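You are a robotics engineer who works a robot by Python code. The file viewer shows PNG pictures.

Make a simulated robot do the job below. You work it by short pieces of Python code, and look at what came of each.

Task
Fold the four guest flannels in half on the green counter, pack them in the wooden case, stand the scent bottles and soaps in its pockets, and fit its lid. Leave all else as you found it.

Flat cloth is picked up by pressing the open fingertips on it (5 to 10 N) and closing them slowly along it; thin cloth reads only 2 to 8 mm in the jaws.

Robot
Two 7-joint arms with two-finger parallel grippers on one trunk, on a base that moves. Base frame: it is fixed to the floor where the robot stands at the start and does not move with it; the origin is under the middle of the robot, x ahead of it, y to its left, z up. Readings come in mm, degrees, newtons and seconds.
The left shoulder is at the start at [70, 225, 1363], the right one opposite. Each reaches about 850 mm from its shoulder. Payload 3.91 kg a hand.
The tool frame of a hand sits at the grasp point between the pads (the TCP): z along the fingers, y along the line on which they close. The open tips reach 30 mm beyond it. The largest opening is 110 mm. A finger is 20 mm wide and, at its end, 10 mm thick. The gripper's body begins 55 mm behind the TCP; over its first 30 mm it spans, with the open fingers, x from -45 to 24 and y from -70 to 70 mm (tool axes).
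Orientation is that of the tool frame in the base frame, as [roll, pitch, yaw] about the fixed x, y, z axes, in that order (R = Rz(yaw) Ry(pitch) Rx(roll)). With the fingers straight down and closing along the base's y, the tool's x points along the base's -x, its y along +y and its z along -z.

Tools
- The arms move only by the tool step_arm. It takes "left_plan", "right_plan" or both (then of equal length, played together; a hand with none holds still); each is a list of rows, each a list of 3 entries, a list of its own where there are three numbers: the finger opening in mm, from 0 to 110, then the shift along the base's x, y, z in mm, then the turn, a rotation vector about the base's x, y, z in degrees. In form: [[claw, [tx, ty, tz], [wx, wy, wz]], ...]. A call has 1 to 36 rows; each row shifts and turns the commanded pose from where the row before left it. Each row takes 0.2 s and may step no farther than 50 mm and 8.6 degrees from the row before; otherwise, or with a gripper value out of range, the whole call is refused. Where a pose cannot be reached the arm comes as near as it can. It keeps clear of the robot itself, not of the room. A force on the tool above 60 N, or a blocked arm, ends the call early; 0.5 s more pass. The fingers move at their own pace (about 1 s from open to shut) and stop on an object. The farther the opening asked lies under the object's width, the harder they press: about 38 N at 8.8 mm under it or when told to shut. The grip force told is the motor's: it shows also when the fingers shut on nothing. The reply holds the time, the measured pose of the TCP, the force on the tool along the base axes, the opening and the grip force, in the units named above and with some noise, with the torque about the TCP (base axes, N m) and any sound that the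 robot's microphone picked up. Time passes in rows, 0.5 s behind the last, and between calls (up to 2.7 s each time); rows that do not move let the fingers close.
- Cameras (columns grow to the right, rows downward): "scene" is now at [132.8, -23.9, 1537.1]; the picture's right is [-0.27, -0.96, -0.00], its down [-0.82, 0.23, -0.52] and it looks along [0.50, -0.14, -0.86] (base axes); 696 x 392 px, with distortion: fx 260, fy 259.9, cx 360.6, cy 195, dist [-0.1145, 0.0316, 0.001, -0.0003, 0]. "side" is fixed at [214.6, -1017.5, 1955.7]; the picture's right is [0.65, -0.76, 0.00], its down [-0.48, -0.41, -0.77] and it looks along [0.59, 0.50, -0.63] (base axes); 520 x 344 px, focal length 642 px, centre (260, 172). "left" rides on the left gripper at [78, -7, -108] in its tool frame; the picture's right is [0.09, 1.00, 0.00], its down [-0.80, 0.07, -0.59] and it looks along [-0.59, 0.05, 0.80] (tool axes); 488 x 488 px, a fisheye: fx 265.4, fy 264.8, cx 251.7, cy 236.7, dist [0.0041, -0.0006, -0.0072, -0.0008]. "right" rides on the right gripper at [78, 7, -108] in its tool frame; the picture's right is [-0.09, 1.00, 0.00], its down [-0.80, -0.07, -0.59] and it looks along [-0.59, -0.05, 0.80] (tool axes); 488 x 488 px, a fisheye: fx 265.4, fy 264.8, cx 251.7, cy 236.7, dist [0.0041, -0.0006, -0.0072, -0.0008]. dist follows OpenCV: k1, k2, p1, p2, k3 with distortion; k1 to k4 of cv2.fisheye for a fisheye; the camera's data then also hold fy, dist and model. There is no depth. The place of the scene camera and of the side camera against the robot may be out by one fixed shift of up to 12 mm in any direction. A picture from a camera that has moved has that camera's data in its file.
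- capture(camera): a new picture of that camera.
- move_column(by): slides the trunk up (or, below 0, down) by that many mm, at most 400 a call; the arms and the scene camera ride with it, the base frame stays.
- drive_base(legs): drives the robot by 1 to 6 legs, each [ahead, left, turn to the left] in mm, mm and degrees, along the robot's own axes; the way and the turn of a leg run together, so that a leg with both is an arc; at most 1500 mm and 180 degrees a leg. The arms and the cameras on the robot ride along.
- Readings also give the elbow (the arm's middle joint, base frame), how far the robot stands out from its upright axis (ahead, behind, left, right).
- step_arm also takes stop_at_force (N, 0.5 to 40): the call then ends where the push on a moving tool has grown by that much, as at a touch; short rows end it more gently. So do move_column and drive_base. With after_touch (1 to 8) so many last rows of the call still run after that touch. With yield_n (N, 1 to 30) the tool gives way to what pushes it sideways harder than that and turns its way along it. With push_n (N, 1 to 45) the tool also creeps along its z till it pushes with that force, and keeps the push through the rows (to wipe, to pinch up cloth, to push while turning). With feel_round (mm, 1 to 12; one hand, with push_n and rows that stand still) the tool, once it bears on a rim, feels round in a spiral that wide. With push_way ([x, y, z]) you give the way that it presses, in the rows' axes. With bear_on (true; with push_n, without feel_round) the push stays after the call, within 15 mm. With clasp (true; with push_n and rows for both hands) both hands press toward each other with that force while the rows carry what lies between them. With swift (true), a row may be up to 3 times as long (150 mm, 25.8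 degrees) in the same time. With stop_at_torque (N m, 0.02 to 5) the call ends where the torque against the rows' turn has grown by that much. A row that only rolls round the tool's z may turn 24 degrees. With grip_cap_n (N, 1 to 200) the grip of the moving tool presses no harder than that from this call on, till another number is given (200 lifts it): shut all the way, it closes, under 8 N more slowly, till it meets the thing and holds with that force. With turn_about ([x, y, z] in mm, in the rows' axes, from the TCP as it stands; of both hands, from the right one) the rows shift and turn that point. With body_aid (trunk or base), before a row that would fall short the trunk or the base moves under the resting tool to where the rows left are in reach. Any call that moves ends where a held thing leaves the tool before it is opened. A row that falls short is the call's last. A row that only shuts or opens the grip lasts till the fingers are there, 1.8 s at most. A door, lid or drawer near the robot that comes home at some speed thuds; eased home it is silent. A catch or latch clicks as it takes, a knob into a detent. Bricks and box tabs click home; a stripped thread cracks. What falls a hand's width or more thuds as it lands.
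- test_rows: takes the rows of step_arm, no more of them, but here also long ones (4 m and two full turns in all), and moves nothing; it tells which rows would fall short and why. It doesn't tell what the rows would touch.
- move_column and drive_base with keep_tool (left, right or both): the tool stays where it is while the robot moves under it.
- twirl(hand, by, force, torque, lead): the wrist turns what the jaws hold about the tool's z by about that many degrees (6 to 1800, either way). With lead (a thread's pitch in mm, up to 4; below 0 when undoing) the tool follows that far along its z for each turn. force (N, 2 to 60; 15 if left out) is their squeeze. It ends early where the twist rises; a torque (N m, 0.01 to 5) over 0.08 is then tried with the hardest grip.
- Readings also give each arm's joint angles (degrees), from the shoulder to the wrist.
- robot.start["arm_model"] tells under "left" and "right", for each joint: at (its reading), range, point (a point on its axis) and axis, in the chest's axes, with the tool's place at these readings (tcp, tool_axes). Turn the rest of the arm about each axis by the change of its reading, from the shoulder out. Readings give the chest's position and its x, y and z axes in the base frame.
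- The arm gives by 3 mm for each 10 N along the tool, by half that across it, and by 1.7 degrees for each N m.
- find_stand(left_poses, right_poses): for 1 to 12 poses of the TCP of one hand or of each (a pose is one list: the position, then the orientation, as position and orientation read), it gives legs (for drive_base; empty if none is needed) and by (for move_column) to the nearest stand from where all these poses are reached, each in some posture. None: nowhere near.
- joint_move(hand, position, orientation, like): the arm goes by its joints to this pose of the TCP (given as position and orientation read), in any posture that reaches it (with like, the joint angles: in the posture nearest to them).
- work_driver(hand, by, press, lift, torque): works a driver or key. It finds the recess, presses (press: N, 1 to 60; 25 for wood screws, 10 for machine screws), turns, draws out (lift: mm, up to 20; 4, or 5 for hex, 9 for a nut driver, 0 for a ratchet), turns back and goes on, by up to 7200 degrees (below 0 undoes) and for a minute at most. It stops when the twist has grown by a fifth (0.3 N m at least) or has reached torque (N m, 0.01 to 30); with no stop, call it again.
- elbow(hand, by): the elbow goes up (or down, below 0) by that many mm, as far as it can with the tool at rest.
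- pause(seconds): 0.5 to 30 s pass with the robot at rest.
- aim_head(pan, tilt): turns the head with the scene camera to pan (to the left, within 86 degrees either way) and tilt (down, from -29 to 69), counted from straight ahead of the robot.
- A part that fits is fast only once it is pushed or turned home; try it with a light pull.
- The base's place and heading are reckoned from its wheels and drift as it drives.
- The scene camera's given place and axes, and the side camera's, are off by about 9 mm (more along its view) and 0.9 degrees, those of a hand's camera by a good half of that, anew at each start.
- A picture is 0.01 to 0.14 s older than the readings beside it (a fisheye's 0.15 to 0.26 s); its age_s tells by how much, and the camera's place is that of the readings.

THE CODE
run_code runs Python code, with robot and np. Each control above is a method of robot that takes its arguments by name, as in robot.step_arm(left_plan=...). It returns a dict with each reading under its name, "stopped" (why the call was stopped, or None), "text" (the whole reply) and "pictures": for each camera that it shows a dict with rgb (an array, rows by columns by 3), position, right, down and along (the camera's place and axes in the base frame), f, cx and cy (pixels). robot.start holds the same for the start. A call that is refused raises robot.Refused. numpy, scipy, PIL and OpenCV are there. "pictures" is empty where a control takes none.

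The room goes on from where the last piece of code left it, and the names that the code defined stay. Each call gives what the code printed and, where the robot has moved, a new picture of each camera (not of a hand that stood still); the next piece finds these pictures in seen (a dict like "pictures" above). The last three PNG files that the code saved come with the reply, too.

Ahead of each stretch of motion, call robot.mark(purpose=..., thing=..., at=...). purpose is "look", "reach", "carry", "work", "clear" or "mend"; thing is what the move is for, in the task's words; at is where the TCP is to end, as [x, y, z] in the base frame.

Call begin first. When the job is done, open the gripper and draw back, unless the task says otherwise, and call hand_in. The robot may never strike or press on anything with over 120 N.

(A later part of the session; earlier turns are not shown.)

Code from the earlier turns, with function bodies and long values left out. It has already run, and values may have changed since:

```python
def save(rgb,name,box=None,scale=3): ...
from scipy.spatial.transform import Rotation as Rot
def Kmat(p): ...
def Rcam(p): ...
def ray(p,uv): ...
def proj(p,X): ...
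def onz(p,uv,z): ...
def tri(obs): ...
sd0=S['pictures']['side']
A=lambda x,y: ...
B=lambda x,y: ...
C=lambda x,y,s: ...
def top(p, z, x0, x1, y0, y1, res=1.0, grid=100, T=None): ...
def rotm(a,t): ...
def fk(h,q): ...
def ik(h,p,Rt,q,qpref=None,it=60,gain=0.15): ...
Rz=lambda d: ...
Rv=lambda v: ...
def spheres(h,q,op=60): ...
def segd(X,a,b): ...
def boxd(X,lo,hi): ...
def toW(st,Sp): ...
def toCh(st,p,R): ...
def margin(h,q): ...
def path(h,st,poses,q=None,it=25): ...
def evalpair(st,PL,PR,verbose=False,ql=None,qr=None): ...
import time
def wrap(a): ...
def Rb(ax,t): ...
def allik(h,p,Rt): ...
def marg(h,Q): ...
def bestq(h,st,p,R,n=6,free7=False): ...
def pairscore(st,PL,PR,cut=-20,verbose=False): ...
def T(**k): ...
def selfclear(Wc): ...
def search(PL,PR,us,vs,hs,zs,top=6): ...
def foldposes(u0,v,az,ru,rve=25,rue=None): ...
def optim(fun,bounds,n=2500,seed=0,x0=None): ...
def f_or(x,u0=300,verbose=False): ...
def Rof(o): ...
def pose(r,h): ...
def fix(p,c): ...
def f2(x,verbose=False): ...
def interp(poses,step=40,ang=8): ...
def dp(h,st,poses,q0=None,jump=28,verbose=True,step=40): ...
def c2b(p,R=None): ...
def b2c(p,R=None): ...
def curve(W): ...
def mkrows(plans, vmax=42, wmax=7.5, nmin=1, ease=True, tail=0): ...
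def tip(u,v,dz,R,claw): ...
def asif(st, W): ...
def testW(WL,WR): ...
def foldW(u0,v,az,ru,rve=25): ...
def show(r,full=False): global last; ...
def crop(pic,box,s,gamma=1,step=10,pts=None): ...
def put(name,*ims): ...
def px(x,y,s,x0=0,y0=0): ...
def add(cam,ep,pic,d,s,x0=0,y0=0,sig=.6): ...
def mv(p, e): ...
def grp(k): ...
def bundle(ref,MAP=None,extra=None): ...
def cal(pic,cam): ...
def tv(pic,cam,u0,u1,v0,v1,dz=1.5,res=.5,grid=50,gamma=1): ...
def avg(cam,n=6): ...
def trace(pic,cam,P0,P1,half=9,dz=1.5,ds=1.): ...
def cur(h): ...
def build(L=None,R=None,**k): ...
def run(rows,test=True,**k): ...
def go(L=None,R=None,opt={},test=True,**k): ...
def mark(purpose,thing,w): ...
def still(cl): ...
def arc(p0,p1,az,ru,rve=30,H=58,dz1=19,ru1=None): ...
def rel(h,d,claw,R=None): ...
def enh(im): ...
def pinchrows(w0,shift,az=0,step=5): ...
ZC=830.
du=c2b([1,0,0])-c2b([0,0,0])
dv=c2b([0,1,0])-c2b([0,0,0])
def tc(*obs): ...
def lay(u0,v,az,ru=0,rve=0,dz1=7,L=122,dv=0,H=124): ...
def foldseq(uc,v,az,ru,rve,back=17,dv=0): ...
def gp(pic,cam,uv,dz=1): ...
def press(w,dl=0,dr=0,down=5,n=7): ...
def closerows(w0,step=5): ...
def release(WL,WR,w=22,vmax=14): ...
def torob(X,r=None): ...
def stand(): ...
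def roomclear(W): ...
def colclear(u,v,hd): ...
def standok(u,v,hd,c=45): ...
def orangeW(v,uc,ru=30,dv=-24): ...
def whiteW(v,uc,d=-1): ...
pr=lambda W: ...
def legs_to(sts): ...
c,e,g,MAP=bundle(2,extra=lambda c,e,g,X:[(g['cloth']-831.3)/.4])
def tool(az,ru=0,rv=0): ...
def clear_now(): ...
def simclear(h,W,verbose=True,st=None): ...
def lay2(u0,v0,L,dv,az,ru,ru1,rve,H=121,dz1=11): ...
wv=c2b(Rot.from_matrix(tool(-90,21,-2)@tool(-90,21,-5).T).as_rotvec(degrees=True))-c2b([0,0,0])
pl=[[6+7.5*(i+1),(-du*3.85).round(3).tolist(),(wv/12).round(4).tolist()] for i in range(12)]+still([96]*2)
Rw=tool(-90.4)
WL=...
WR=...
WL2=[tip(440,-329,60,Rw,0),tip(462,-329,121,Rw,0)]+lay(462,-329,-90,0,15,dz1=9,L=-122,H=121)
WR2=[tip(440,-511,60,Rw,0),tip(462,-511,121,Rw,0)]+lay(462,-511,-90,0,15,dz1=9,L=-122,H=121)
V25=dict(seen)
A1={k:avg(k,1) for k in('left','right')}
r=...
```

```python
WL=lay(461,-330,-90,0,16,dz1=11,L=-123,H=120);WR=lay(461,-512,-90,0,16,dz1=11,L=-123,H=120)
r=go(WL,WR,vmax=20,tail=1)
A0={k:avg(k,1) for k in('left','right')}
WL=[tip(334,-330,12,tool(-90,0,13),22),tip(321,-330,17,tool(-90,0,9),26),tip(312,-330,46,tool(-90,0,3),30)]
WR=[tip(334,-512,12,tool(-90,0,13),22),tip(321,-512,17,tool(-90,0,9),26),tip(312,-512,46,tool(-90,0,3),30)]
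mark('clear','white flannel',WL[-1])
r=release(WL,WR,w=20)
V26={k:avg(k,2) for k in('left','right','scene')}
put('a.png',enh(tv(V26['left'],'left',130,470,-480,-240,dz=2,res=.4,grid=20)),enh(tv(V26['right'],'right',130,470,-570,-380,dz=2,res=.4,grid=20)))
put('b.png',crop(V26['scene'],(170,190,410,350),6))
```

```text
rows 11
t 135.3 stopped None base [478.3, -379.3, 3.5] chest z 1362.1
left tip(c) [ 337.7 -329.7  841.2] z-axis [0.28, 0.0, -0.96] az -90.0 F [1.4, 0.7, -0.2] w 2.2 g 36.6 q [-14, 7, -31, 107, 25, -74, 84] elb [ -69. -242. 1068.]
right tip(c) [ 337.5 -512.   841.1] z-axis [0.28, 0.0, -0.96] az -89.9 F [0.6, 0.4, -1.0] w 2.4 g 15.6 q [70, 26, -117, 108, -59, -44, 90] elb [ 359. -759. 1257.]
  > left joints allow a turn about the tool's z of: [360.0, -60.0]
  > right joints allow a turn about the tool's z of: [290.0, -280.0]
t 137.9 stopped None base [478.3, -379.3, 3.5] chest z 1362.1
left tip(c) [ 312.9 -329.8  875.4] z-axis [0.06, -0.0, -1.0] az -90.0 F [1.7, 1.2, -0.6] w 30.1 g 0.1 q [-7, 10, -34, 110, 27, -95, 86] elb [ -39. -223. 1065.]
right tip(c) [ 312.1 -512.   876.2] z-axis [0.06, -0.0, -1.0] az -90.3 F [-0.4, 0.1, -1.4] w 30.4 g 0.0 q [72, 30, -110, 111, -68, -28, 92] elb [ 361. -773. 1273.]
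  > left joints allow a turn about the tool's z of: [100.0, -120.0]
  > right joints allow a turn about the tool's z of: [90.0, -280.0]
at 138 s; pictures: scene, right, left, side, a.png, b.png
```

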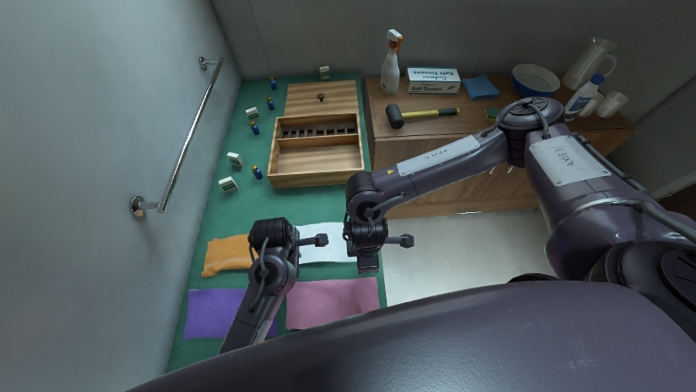

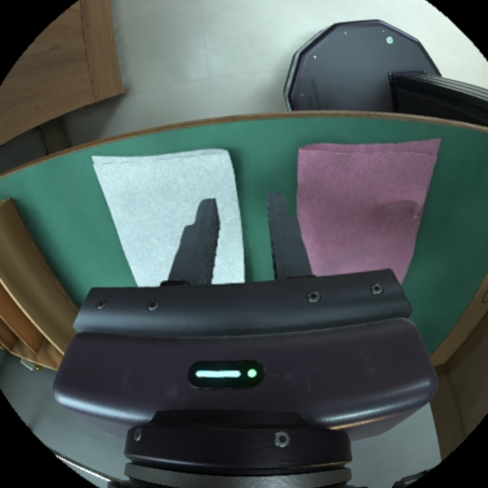

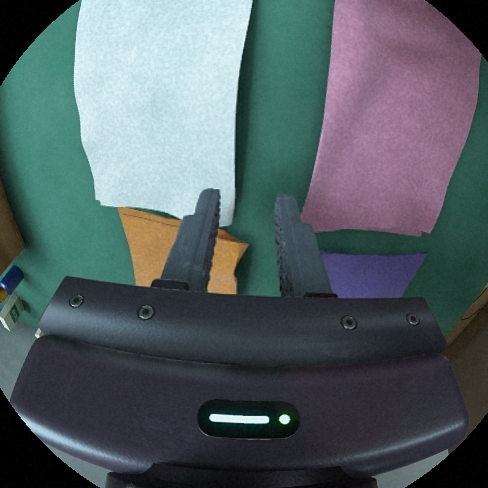

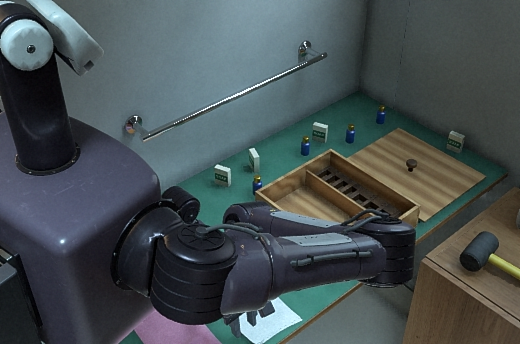

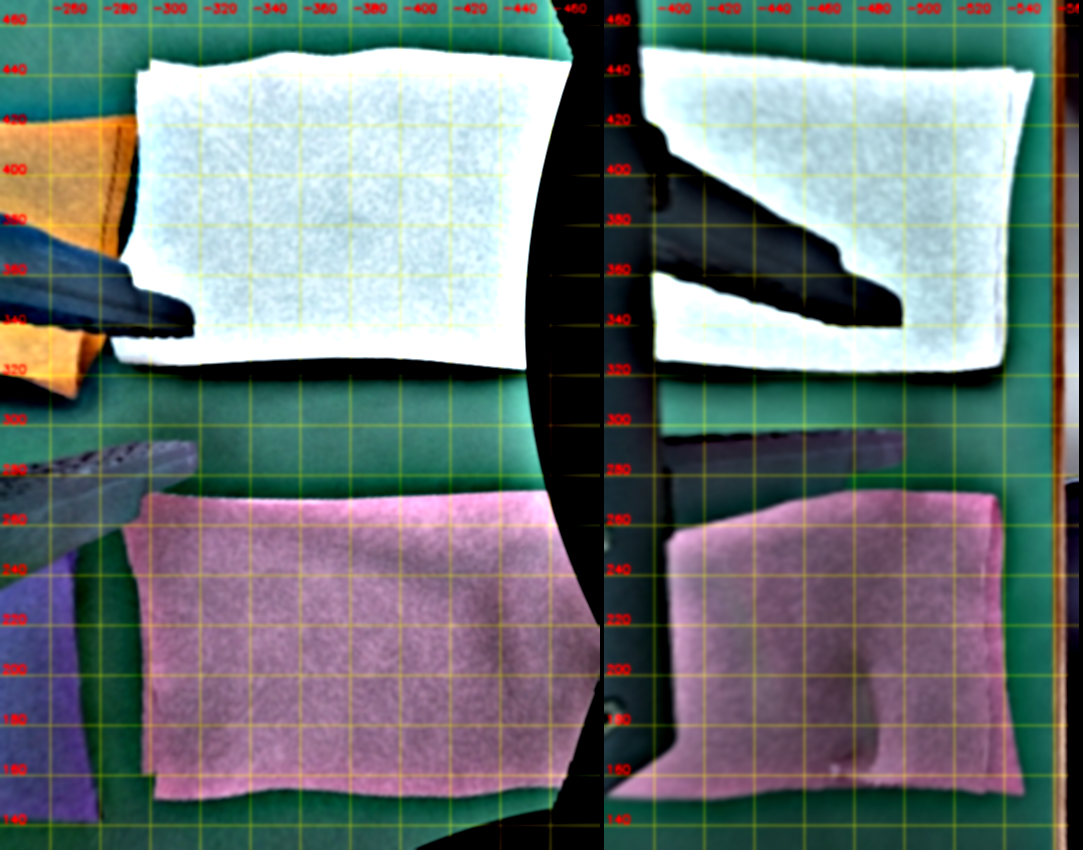

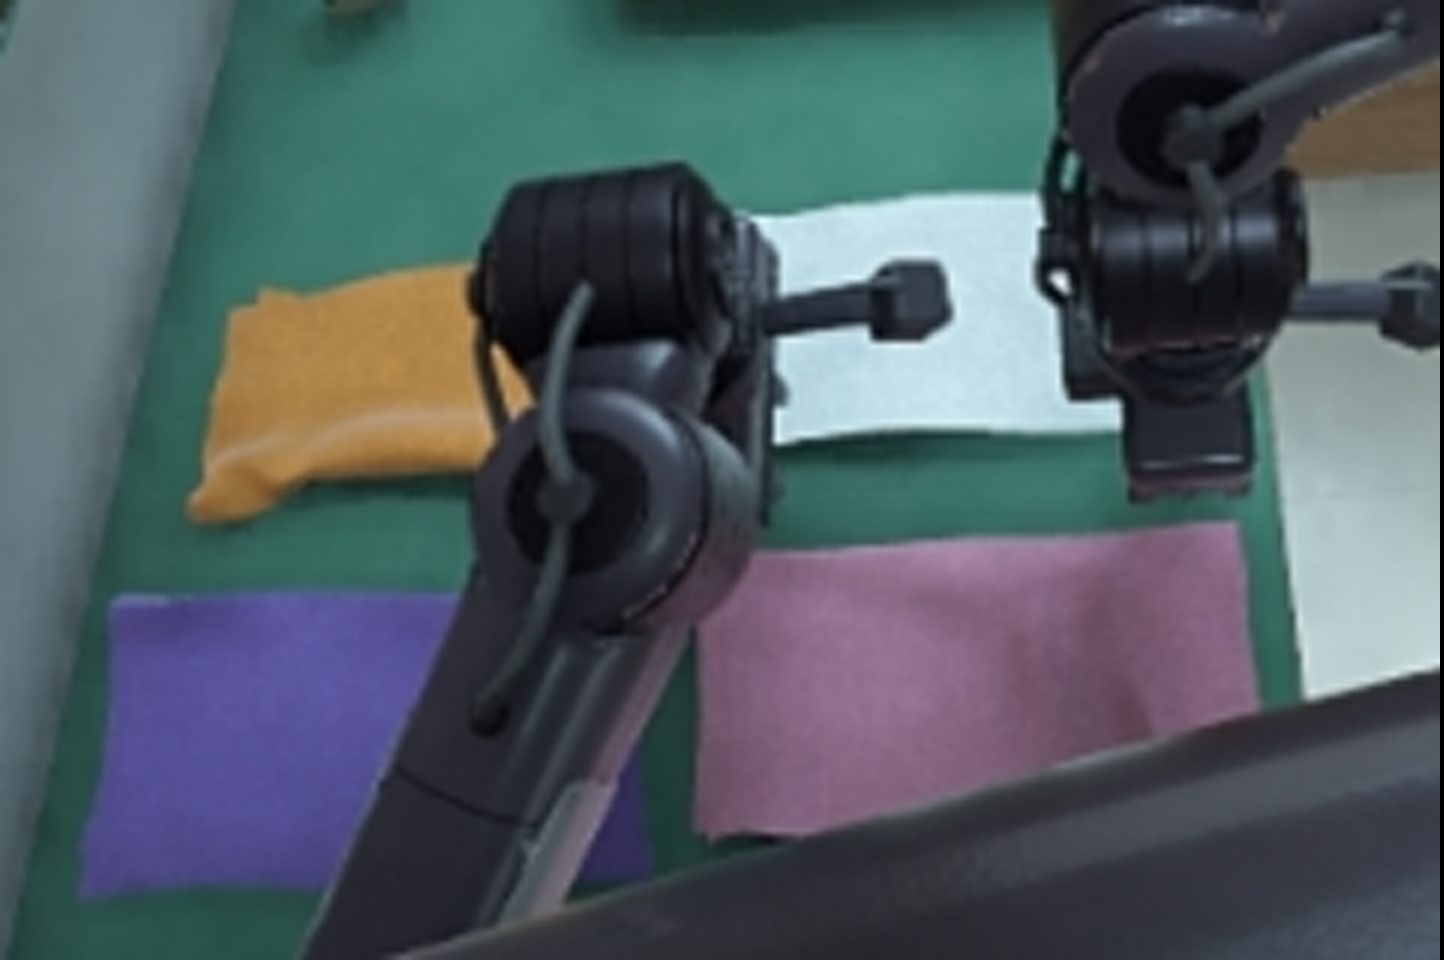

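```python
V26['scene']=avg('scene',8)
put('a.png',crop(V26['scene'],(255,70,385,200),10,.8))
put('b.png',crop(sd0,(240,135,435,290),7,.8))
```

```text
at 138 s; pictures: a.png, b.png
```

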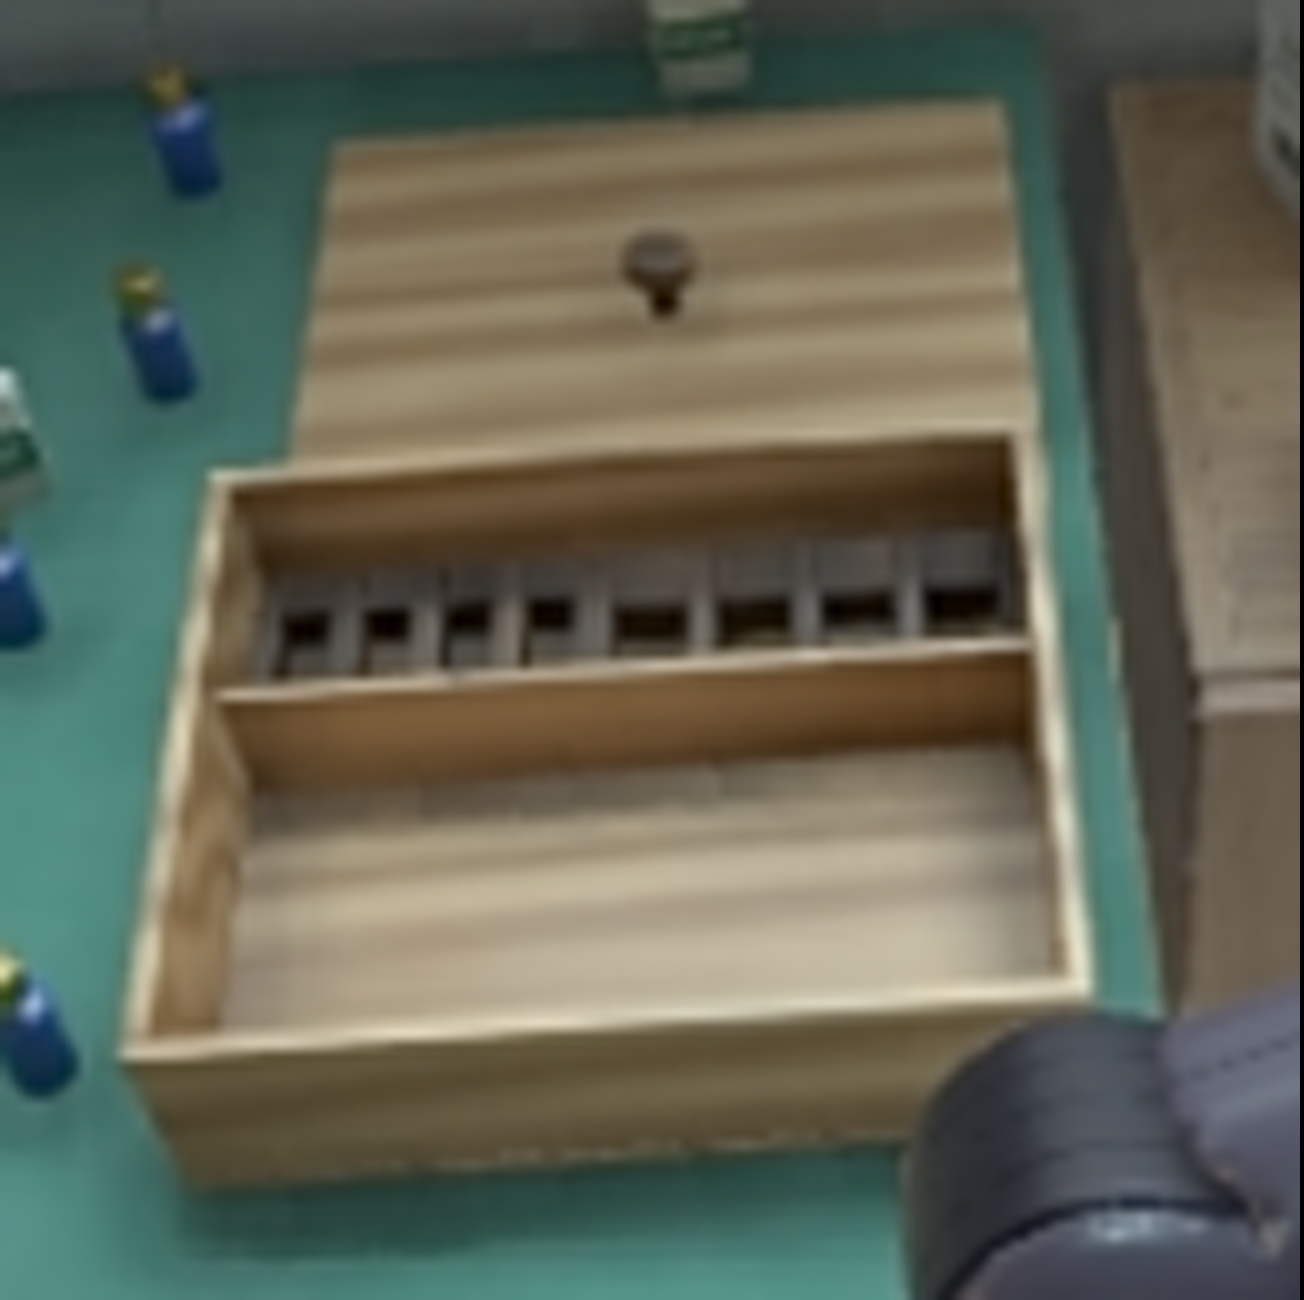

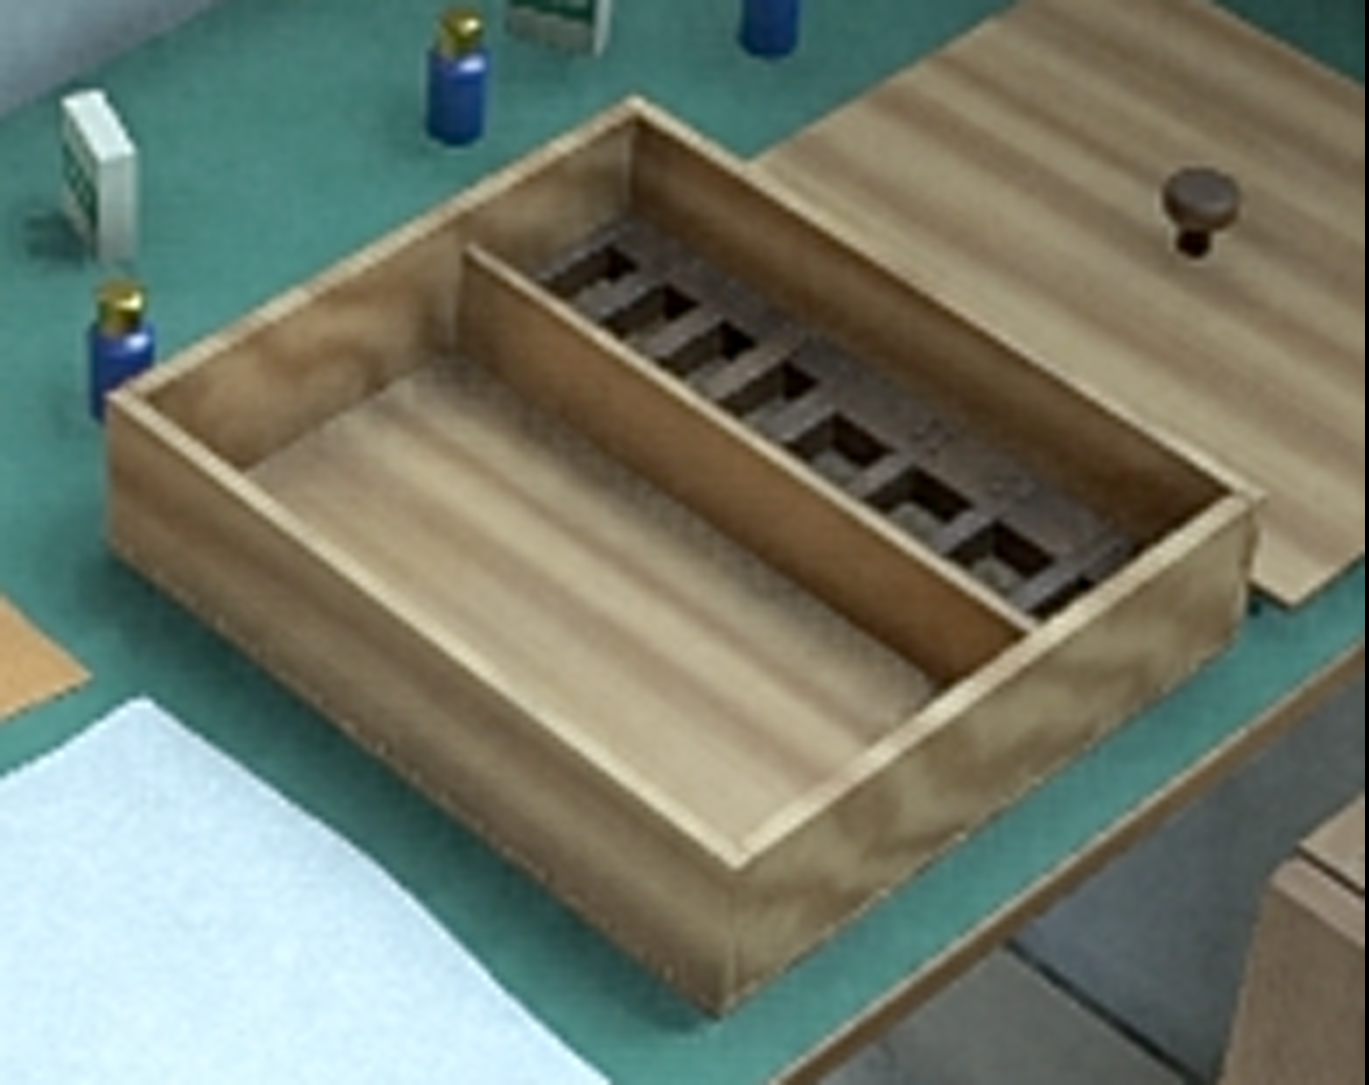

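```python
E0=e[0].copy()
def t2(a,b):
    X,er=tri([(cal(V26['scene'],'scene'),px(*a,10,255,70)),(mv(cal(sd0,'side'),E0),px(*b,7,240,135))]);return (b2c(X)-[0,0,ZC]).round(1),er
for k,a,b in(('NL out',(120,1058),(107,398)),('NL in',(152,1040),(140,400)),('NR in',(1065,980),(738,845)),('FL in',(232,490),(636,118)),('FR in',(1010,436),(1228,494)),
 ('div L top',(220,697),(472,248)),('div L floor',(252,790),(455,352)),('insert FL',(268,572),(630,212)),('p1 FL',(288,617),(612,243)),('p1 FR',(335,613),(640,263)),('p4 FL',(527,600),(783,361)),('p4 FR',(575,597),(818,387)),('p5 FL',(613,607),(843,412)),('p5 FR',(688,603),(893,450)),('p7 FL',(822,595),(1000,521)),('p7 FR',(897,592),(1055,562)),('knob foot',(663,310),(1192,248)),('knob top',(660,255),(1202,190)),('lid FL',(335,145),None)):
    if b:print(k,*t2(a,b))
put('a.png',tv(V26['scene'],'scene',560,900,-560,-200,dz=73.5,res=.5,grid=20),tv(V26['scene'],'scene',560,900,-560,-200,dz=25,res=.5,grid=20))
```

```text
NL out [ 588.  -226.3   74.1] [1.0, 1.0]
NL in [ 594.9 -235.7   74.5] [0.2, 0.2]
NR in [ 599.6 -522.3   69.6] [1.0, 1.0]
FL in [ 851.  -233.4   71. ] [0.1, 0.1]
FR in [ 850.2 -521.2   72.7] [0.0, 0.0]
div L top [ 763.3 -233.6   52.9] [0.2, 0.2]
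div L floor [ 758.1 -234.     6.4] [1.7, 1.7]
insert FL [ 848.7 -237.    29.6] [1.4, 1.4]
p1 FL [ 829.5 -245.2   26.6] [0.7, 0.7]
p1 FR [ 824.6 -264.7   31.4] [0.5, 0.5]
p4 FL [ 829.  -336.2   26.2] [0.0, 0.0]
p4 FR [ 828.8 -354.4   25.6] [0.4, 0.4]
p5 FL [ 827.7 -368.    21.6] [0.6, 0.6]
p5 FR [ 822.5 -397.    25.6] [0.2, 0.2]
p7 FL [ 824.  -447.4   24. ] [0.3, 0.3]
p7 FR [ 820.7 -475.7   26.1] [0.1, 0.1]
knob foot [1017.5 -382.9    9.2] [0.0, 0.0]
knob top [1012.2 -385.6   42. ] [0.7, 0.7]
at 138 s; pictures: a.png
```

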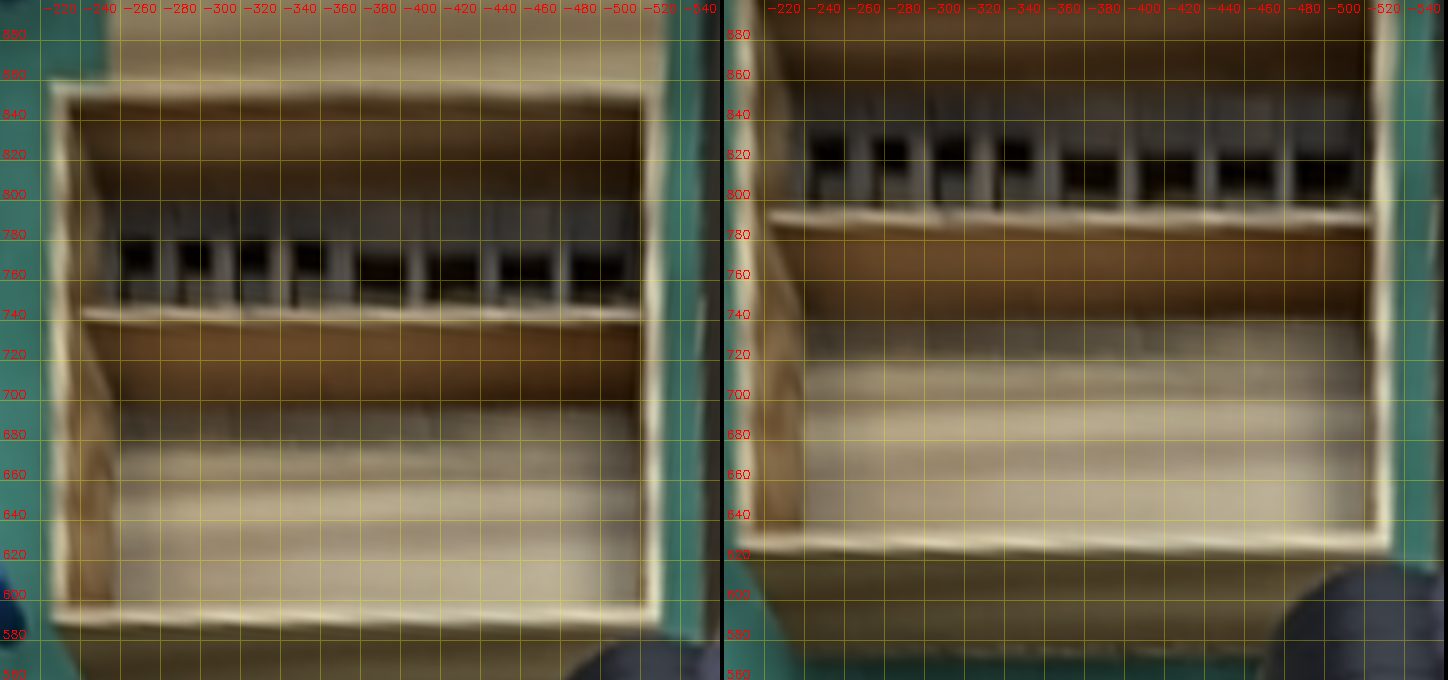

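```python
R0v=tool(-90)
def dropW(v,d,base=6,claw=0):
    u0=604 if d>0 else 752
    return [tip(u0+8*d,v,188,R0v,claw),tip(u0,v,base+112,R0v,claw),tip(u0+52*d,v,base+60,tool(-90,0,-3*d),claw),tip(u0+110*d,v,base+11,tool(-90,0,-6*d),claw),tip(u0+124*d,v,base+18,R0v,20),tip(u0+120*d,v,100,R0v,24)]
t0=time.time();good=[]
for hd in(15,25,35):
  for v in(-650,-690):
    if colclear(300,v,hd)<35:continue
    line=''
    for u in(220,260,300,340,380):
        st=[u,v,hd,1362]
        pre=lambda vv:[tip(u+380,vv-(v+378)*0,150,R0v,0)]
        t=testW(asif(st,dropW(-287,1)+dropW(-287,-1)),asif(st,dropW(-469,1)+dropW(-469,-1)))
        line+=' %d:%s'%(u,'OK' if 'every' in t else ('L' if 'left hand' in t else '')+('R' if 'right hand' in t else '')+t.split('row ')[1][:12])
    print(hd,v,round(colclear(300,v,hd)),line)
print(time.time()-t0)
```

```text
15 -690 67  220:LR1 ( 260:LR1, 2 ( 300:L1, 2, 7 ( 340:L1, 2, 7 ( 380:LR1, 2, 7, 8, 
25 -650 41  220:L1 ( 260:L1 ( 300:L1, 2 ( 340:L1, 2, 7 ( 380:L1, 2, 7 (
25 -690 81  220:L1 ( 260:L1 ( 300:L1, 2 ( 340:L1, 2, 7 ( 380:L1, 2, 7 (
35 -650 56  220:L1, 4, 12 ( 260:L1, 8 ( 300:L1 ( 340:L1, 2 ( 380:L1, 2, 7 (
35 -690 96  220:L4, 5 ( 260:L1 ( 300:L1 ( 340:L1, 2 ( 380:L1, 2, 7 (
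26.013396739959717
at 138 s; pictures: scene, side
```

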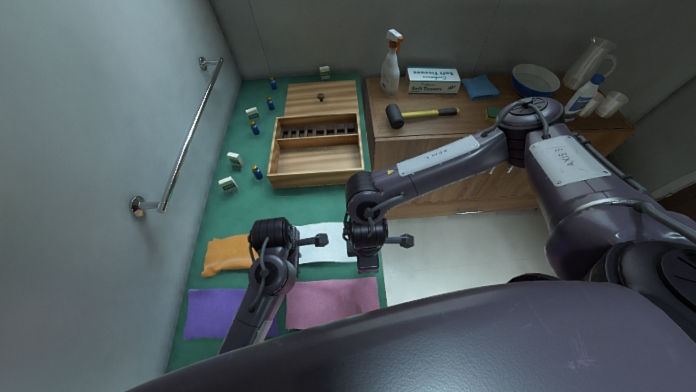

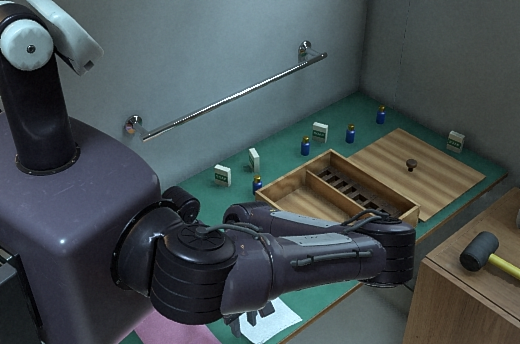

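```python
def dropW(v,d,base=6,claw=0,ph=18):
    u0=604 if d>0 else 752
    return [tip(u0+8*d,v,188,tool(-90,0,ph),claw),tip(u0,v,base+112,tool(-90,0,ph*.5),claw),tip(u0+52*d,v,base+60,tool(-90,0,2 if d>0 else 8),claw),tip(u0+110*d,v,base+11,tool(-90,0,-3 if d>0 else 6),claw),tip(u0+124*d,v,base+18,R0v,20),tip(u0+120*d,v,100,tool(-90,0,4),24)]
t0=time.time()
for hd,v in((15,-675),(22,-660),(30,-650),(30,-690)):
    line=''
    for u in(220,260,300,340):
        st=[u,v,hd,1362]
        t=testW(asif(st,dropW(-287,1)+dropW(-287,-1)),asif(st,dropW(-469,1)+dropW(-469,-1)))
        line+=' %d:%s'%(u,'OK' if 'every' in t else ('L' if 'left hand' in t else '')+('R' if 'right hand' in t else '')+t.split('row ')[1][:12])
    print(hd,v,round(colclear(300,v,hd)),line)
print(time.time()-t0)
```

```text
15 -675 52  220:R4, 5 ( 260:OK 300:OK 340:R1 (
22 -660 46  220:OK 260:OK 300:OK 340:OK
30 -650 48  220:OK 260:OK 300:OK 340:OK
30 -690 88  220:OK 260:OK 300:OK 340:OK
11.530288219451904
at 138 s; pictures: scene, side
```

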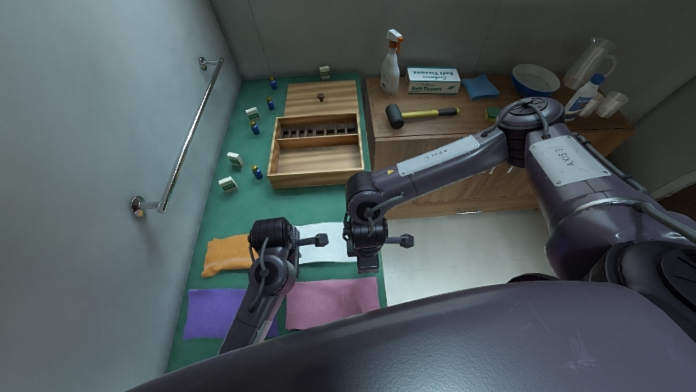

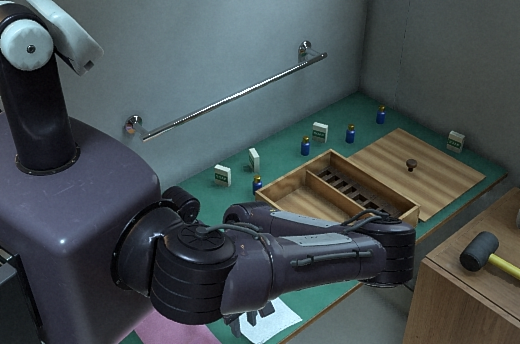

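```python
Rq=tool(-90.5,0,3)
WL=[tip(332,-330,26,Rq,30),tip(334,-330,6,Rq,30)];WR=[tip(329,-512,26,Rq,30),tip(330.5,-512,6,Rq,30)]
mark('reach','white flannel',WL[-1])
r=go(WL,WR,vmax=14,tail=1)
r=press(30,0,0,down=3,n=5)
A1={k:avg(k,1) for k in('left','right')}
put('a.png',tv(A1['left'],'left',270,470,-440,-270,dz=4,res=.3,grid=20),tv(A1['right'],'right',270,470,-570,-420,dz=4,res=.3,grid=20))
```

```text
rows 5
t 139.3 stopped None base [478.3, -379.3, 3.5] chest z 1361.9
left tip(c) [ 334.  -330.6  836.3] z-axis [0.05, -0.0, -1.0] az -90.5 F [1.1, 1.7, -0.9] w 30.1 g 0.1 q [-6, 4, -30, 100, 26, -90, 83] elb [ -25. -248. 1062.]
right tip(c) [ 330.8 -512.1  835.5] z-axis [0.05, 0.0, -1.0] az -90.2 F [-0.3, -0.9, -1.1] w 30.4 g 0.1 q [70, 28, -114, 103, -60, -28, 84] elb [ 358. -769. 1260.]
  > left joints allow a turn about the tool's z of: [340.0, -140.0]
  > right joints allow a turn about the tool's z of: [100.0, -270.0]
t 140.7 stopped None base [478.3, -379.3, 3.5] chest z 1361.7
left tip(c) [ 334.1 -330.5  831.4] z-axis [0.05, -0.0, -1.0] az -90.5 F [0.5, 2.1, 2.7] w 30.0 g 0.1 q [-6, 4, -30, 99, 26, -89, 82] elb [ -25. -250. 1062.]
right tip(c) [ 330.4 -512.2  831.5] z-axis [0.06, 0.0, -1.0] az -90.2 F [-1.1, -2.2, 5.7] w 30.4 g 0.4 q [69, 28, -114, 102, -60, -28, 83] elb [ 357. -767. 1257.]
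  > left joints allow a turn about the tool's z of: [350.0, -140.0]
  > right joints allow a turn about the tool's z of: [100.0, -270.0]
at 141 s; pictures: scene, right, left, side, a.png
```

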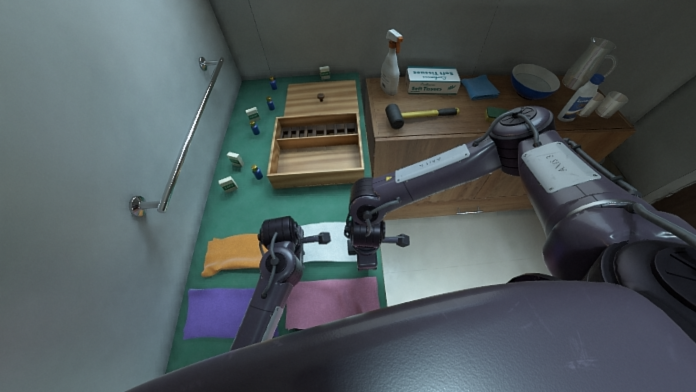

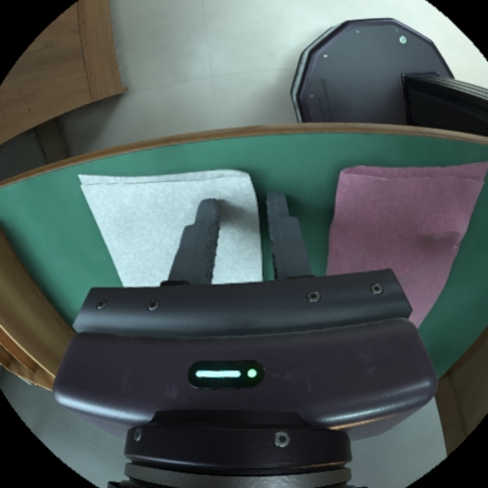

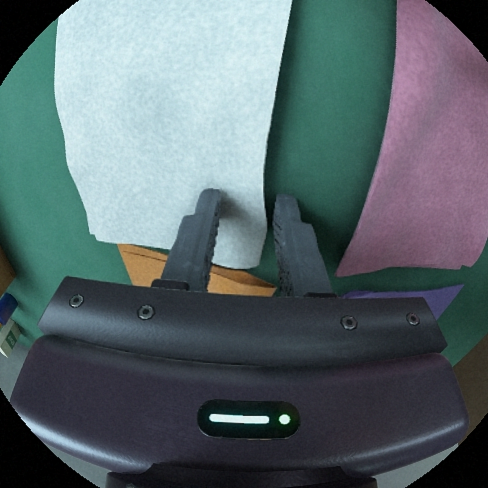

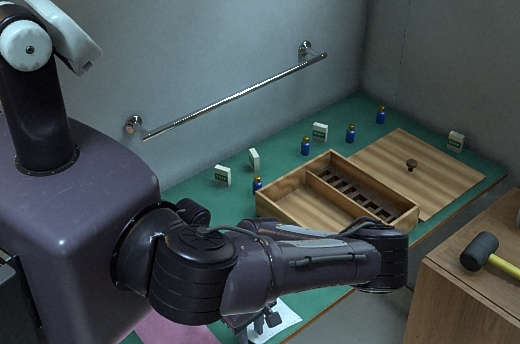

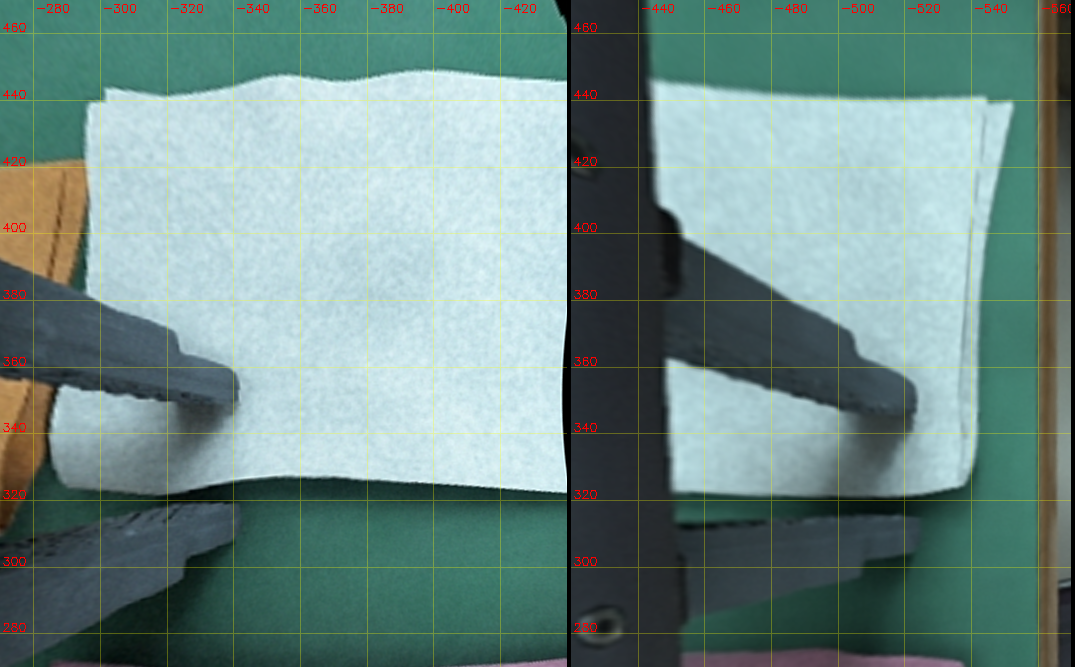

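```python
robot.mark(purpose='reach',thing='white flannel',at=c2b([345,-420,ZC+31]).round().tolist())
r=run(dict(left_plan=pinchrows(30,12),right_plan=pinchrows(30,12)),test=False,push_n=5,push_way=[0,0,-1])
A1={k:avg(k,1) for k in('left','right')}
put('a.png',tv(A1['left'],'left',270,470,-440,-270,dz=4,res=.3,grid=20),tv(A1['right'],'right',270,470,-570,-420,dz=4,res=.3,grid=20))
```

```text
t 143.3 stopped None base [478.3, -379.3, 3.5] chest z 1361.9
left tip(c) [ 344.5 -330.8  831.8] z-axis [0.05, -0.0, -1.0] az -90.5 F [-2.3, 1.5, 5.4] w 6.4 g 3.7 q [-4, 3, -30, 96, 25, -89, 82] elb [ -13. -253. 1061.]
right tip(c) [ 339.8 -511.2  832.3] z-axis [0.05, 0.0, -1.0] az -90.1 F [-2.9, 1.4, 5.0] w 6.4 g 7.4 q [70, 28, -113, 100, -60, -26, 82] elb [ 357. -767. 1259.]
  > left joints allow a turn about the tool's z of: [350.0, -120.0]
  > right joints allow a turn about the tool's z of: [100.0, -270.0]
at 143 s; pictures: scene, right, left, side, a.png
```

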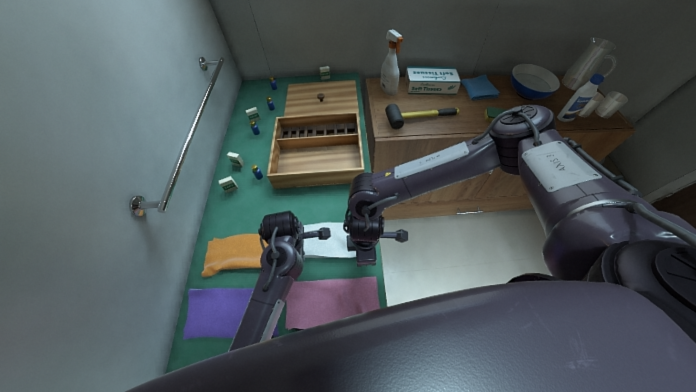

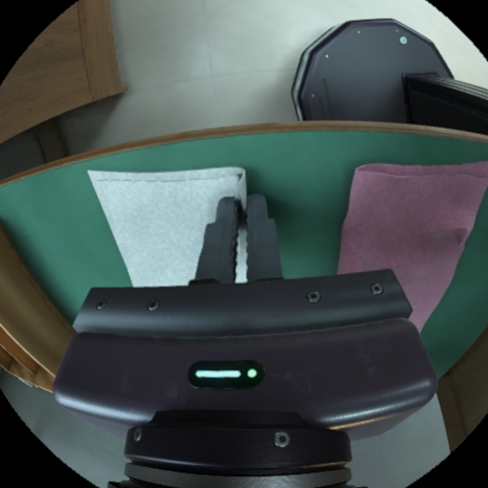

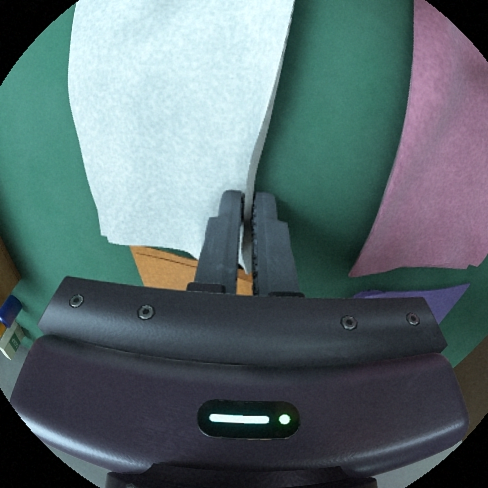

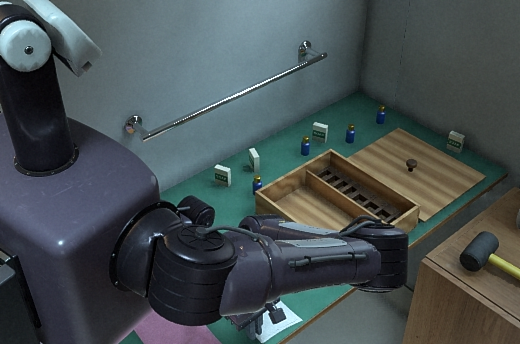

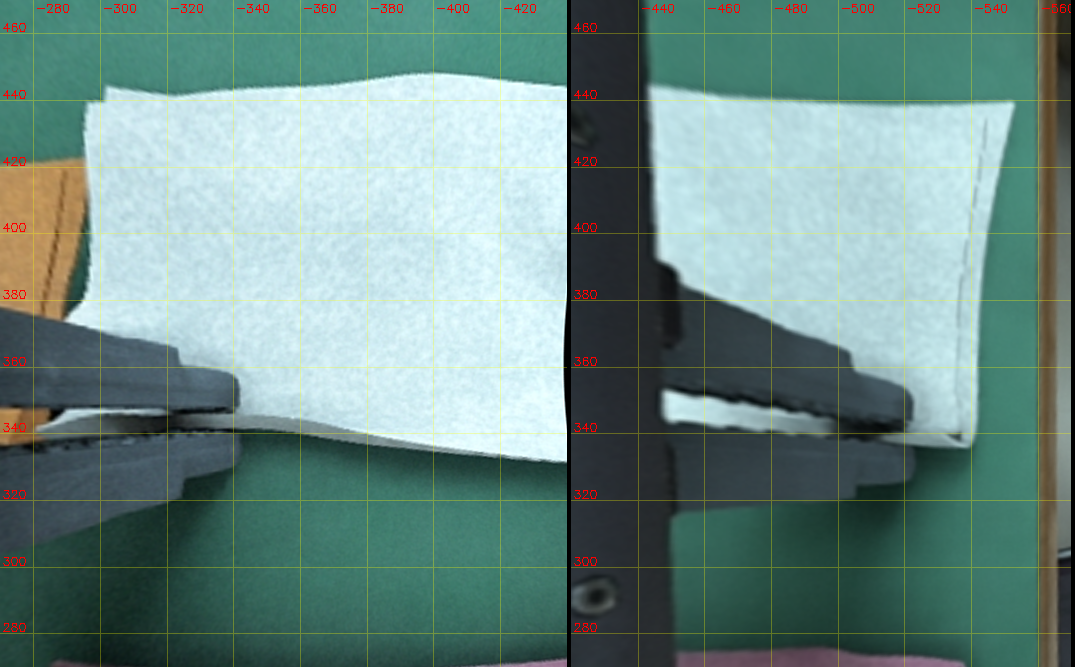

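```python
def carried(st,W):
    s=stand();M=Rz(s[2]-st[2])
    return [(M@(p-[st[0],st[1],0])+[s[0],s[1],0],M@R,c) for p,R,c in W]
stD=[255,-672,29,1362]
r=run(dict(left_plan=still([0,0]),right_plan=still([0,0])),test=False)
CL=carried(stD,[tip(572,-287,188,tool(-90,0,18),0)]);CR=carried(stD,[tip(572,-468.5,188,tool(-90,0,18),0)])
print(CL[0][0],CR[0][0])
WL=[tip(358,-330,45,tool(-90.5,0,4),0),tip(382,-322,125,tool(-93,0,10),0)]+CL
WR=[tip(354,-511.5,45,tool(-90.5,0,4),0),tip(372,-503,125,tool(-93,0,10),0)]+CR
robot.mark(purpose='carry',thing='white flannel',at=c2b([714,-378,ZC+47]).round().tolist())
if max(r['left_gripper_width'],r['right_gripper_width'])<6:
    r=go(WL,WR,vmax=26,tail=1)
```

```text
t 143.8 stopped None base [478.3, -379.3, 3.5] chest z 1361.9
left tip(c) [ 344.4 -330.8  831.8] z-axis [0.05, -0.0, -1.0] az -90.5 F [-2.9, 1.4, 5.6] w 6.4 g 4.4 q [-4, 3, -30, 96, 25, -89, 82] elb [ -13. -253. 1061.]
right tip(c) [ 339.8 -511.2  832.2] z-axis [0.05, 0.0, -1.0] az -90.1 F [-3.2, 1.4, 5.6] w 6.4 g 7.1 q [70, 28, -113, 100, -60, -26, 81] elb [ 357. -767. 1259.]
  > left joints allow a turn about the tool's z of: [350.0, -120.0]
  > right joints allow a turn about the tool's z of: [100.0, -270.0]
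[ 373.2 -215.4 1046.5] [ 320.  -388.9 1046.5]
at 144 s; pictures: scene, side
```

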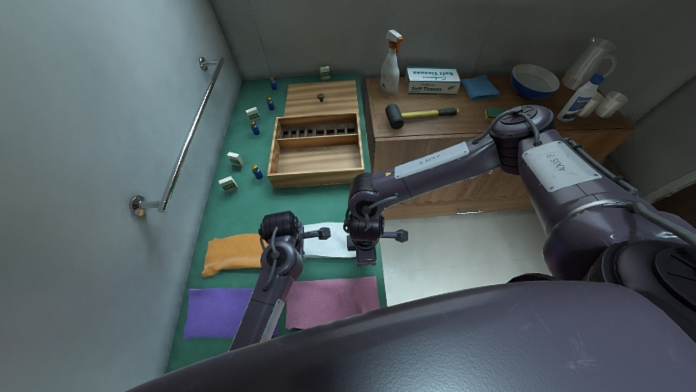

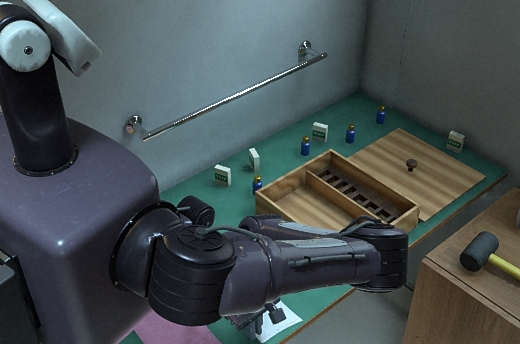

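```python
r=run(dict(left_plan=still([3,0,0]),right_plan=still([3,0,0])),test=False)
```

```text
t 146.1 stopped None base [478.3, -379.3, 3.5] chest z 1361.8
left tip(c) [ 345.2 -331.6  832.2] z-axis [0.05, -0.0, -1.0] az -90.5 F [1.5, 0.9, 1.0] w 2.2 g 38.1 q [-4, 3, -30, 97, 25, -89, 82] elb [ -13. -253. 1061.]
right tip(c) [ 339.4 -509.9  833.8] z-axis [0.04, 0.01, -1.0] az -90.0 F [-0.7, 1.5, 1.9] w 2.5 g 25.0 q [70, 28, -113, 101, -60, -26, 81] elb [ 358. -768. 1260.]
  > left joints allow a turn about the tool's z of: [350.0, -140.0]
  > right joints allow a turn about the tool's z of: [100.0, -270.0]
at 146 s; pictures: scene, right, left, side
```

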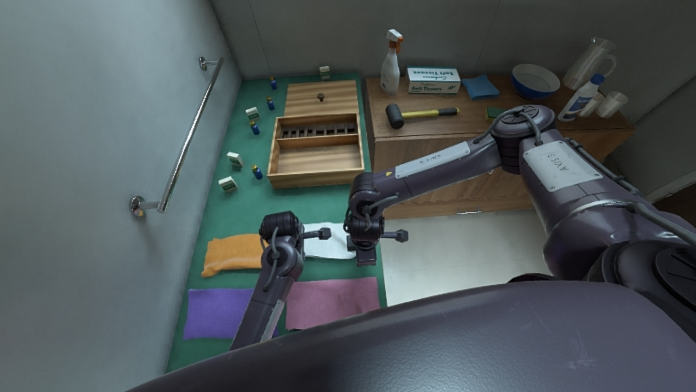

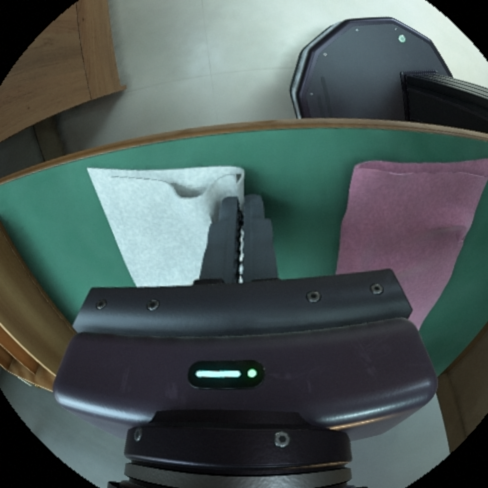

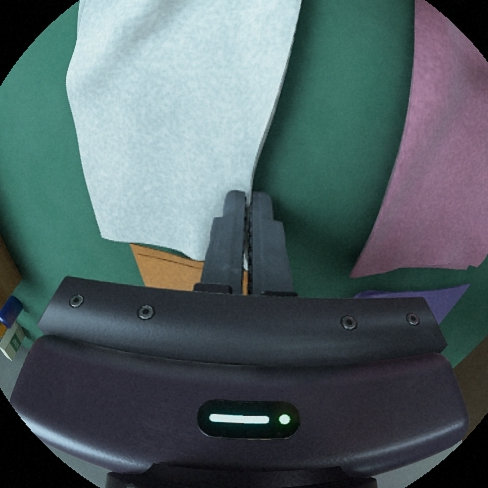

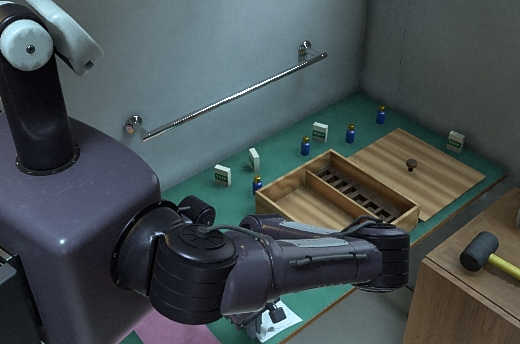

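```python
WR=[tip(354,-511,45,tool(-90.5,0,4),0),tip(372,-502.5,125,tool(-93,0,10),0)]+CR
r=go(WL,WR,vmax=26,tail=1)
if r:put('b.png',crop(avg('scene',1),(200,170,400,300),6),crop(avg('right',1),(170,30,330,260),3.4))
```

```text
rows 13
t 149.2 stopped None base [478.3, -379.3, 3.5] chest z 1362.6
left tip(c) [ 382.8 -216.1 1015.4] z-axis [0.3, -0.1, -0.95] az -107.0 F [-0.8, -2.2, -0.2] w 2.2 g 38.0 q [-2, -2, -5, 122, 20, -105, 47] elb [   4. -269. 1063.]
right tip(c) [ 332.1 -391.6 1014.7] z-axis [0.31, -0.1, -0.95] az -107.4 F [1.1, 3.4, -0.7] w 2.4 g 24.6 q [108, -8, -117, 108, -72, -3, 143] elb [ 348. -580. 1446.]
  > left joints allow a turn about the tool's z of: [20.0, -150.0]
  > right joints allow a turn about the tool's z of: [30.0, -120.0]
at 150 s; pictures: scene, right, left, side, b.png
```

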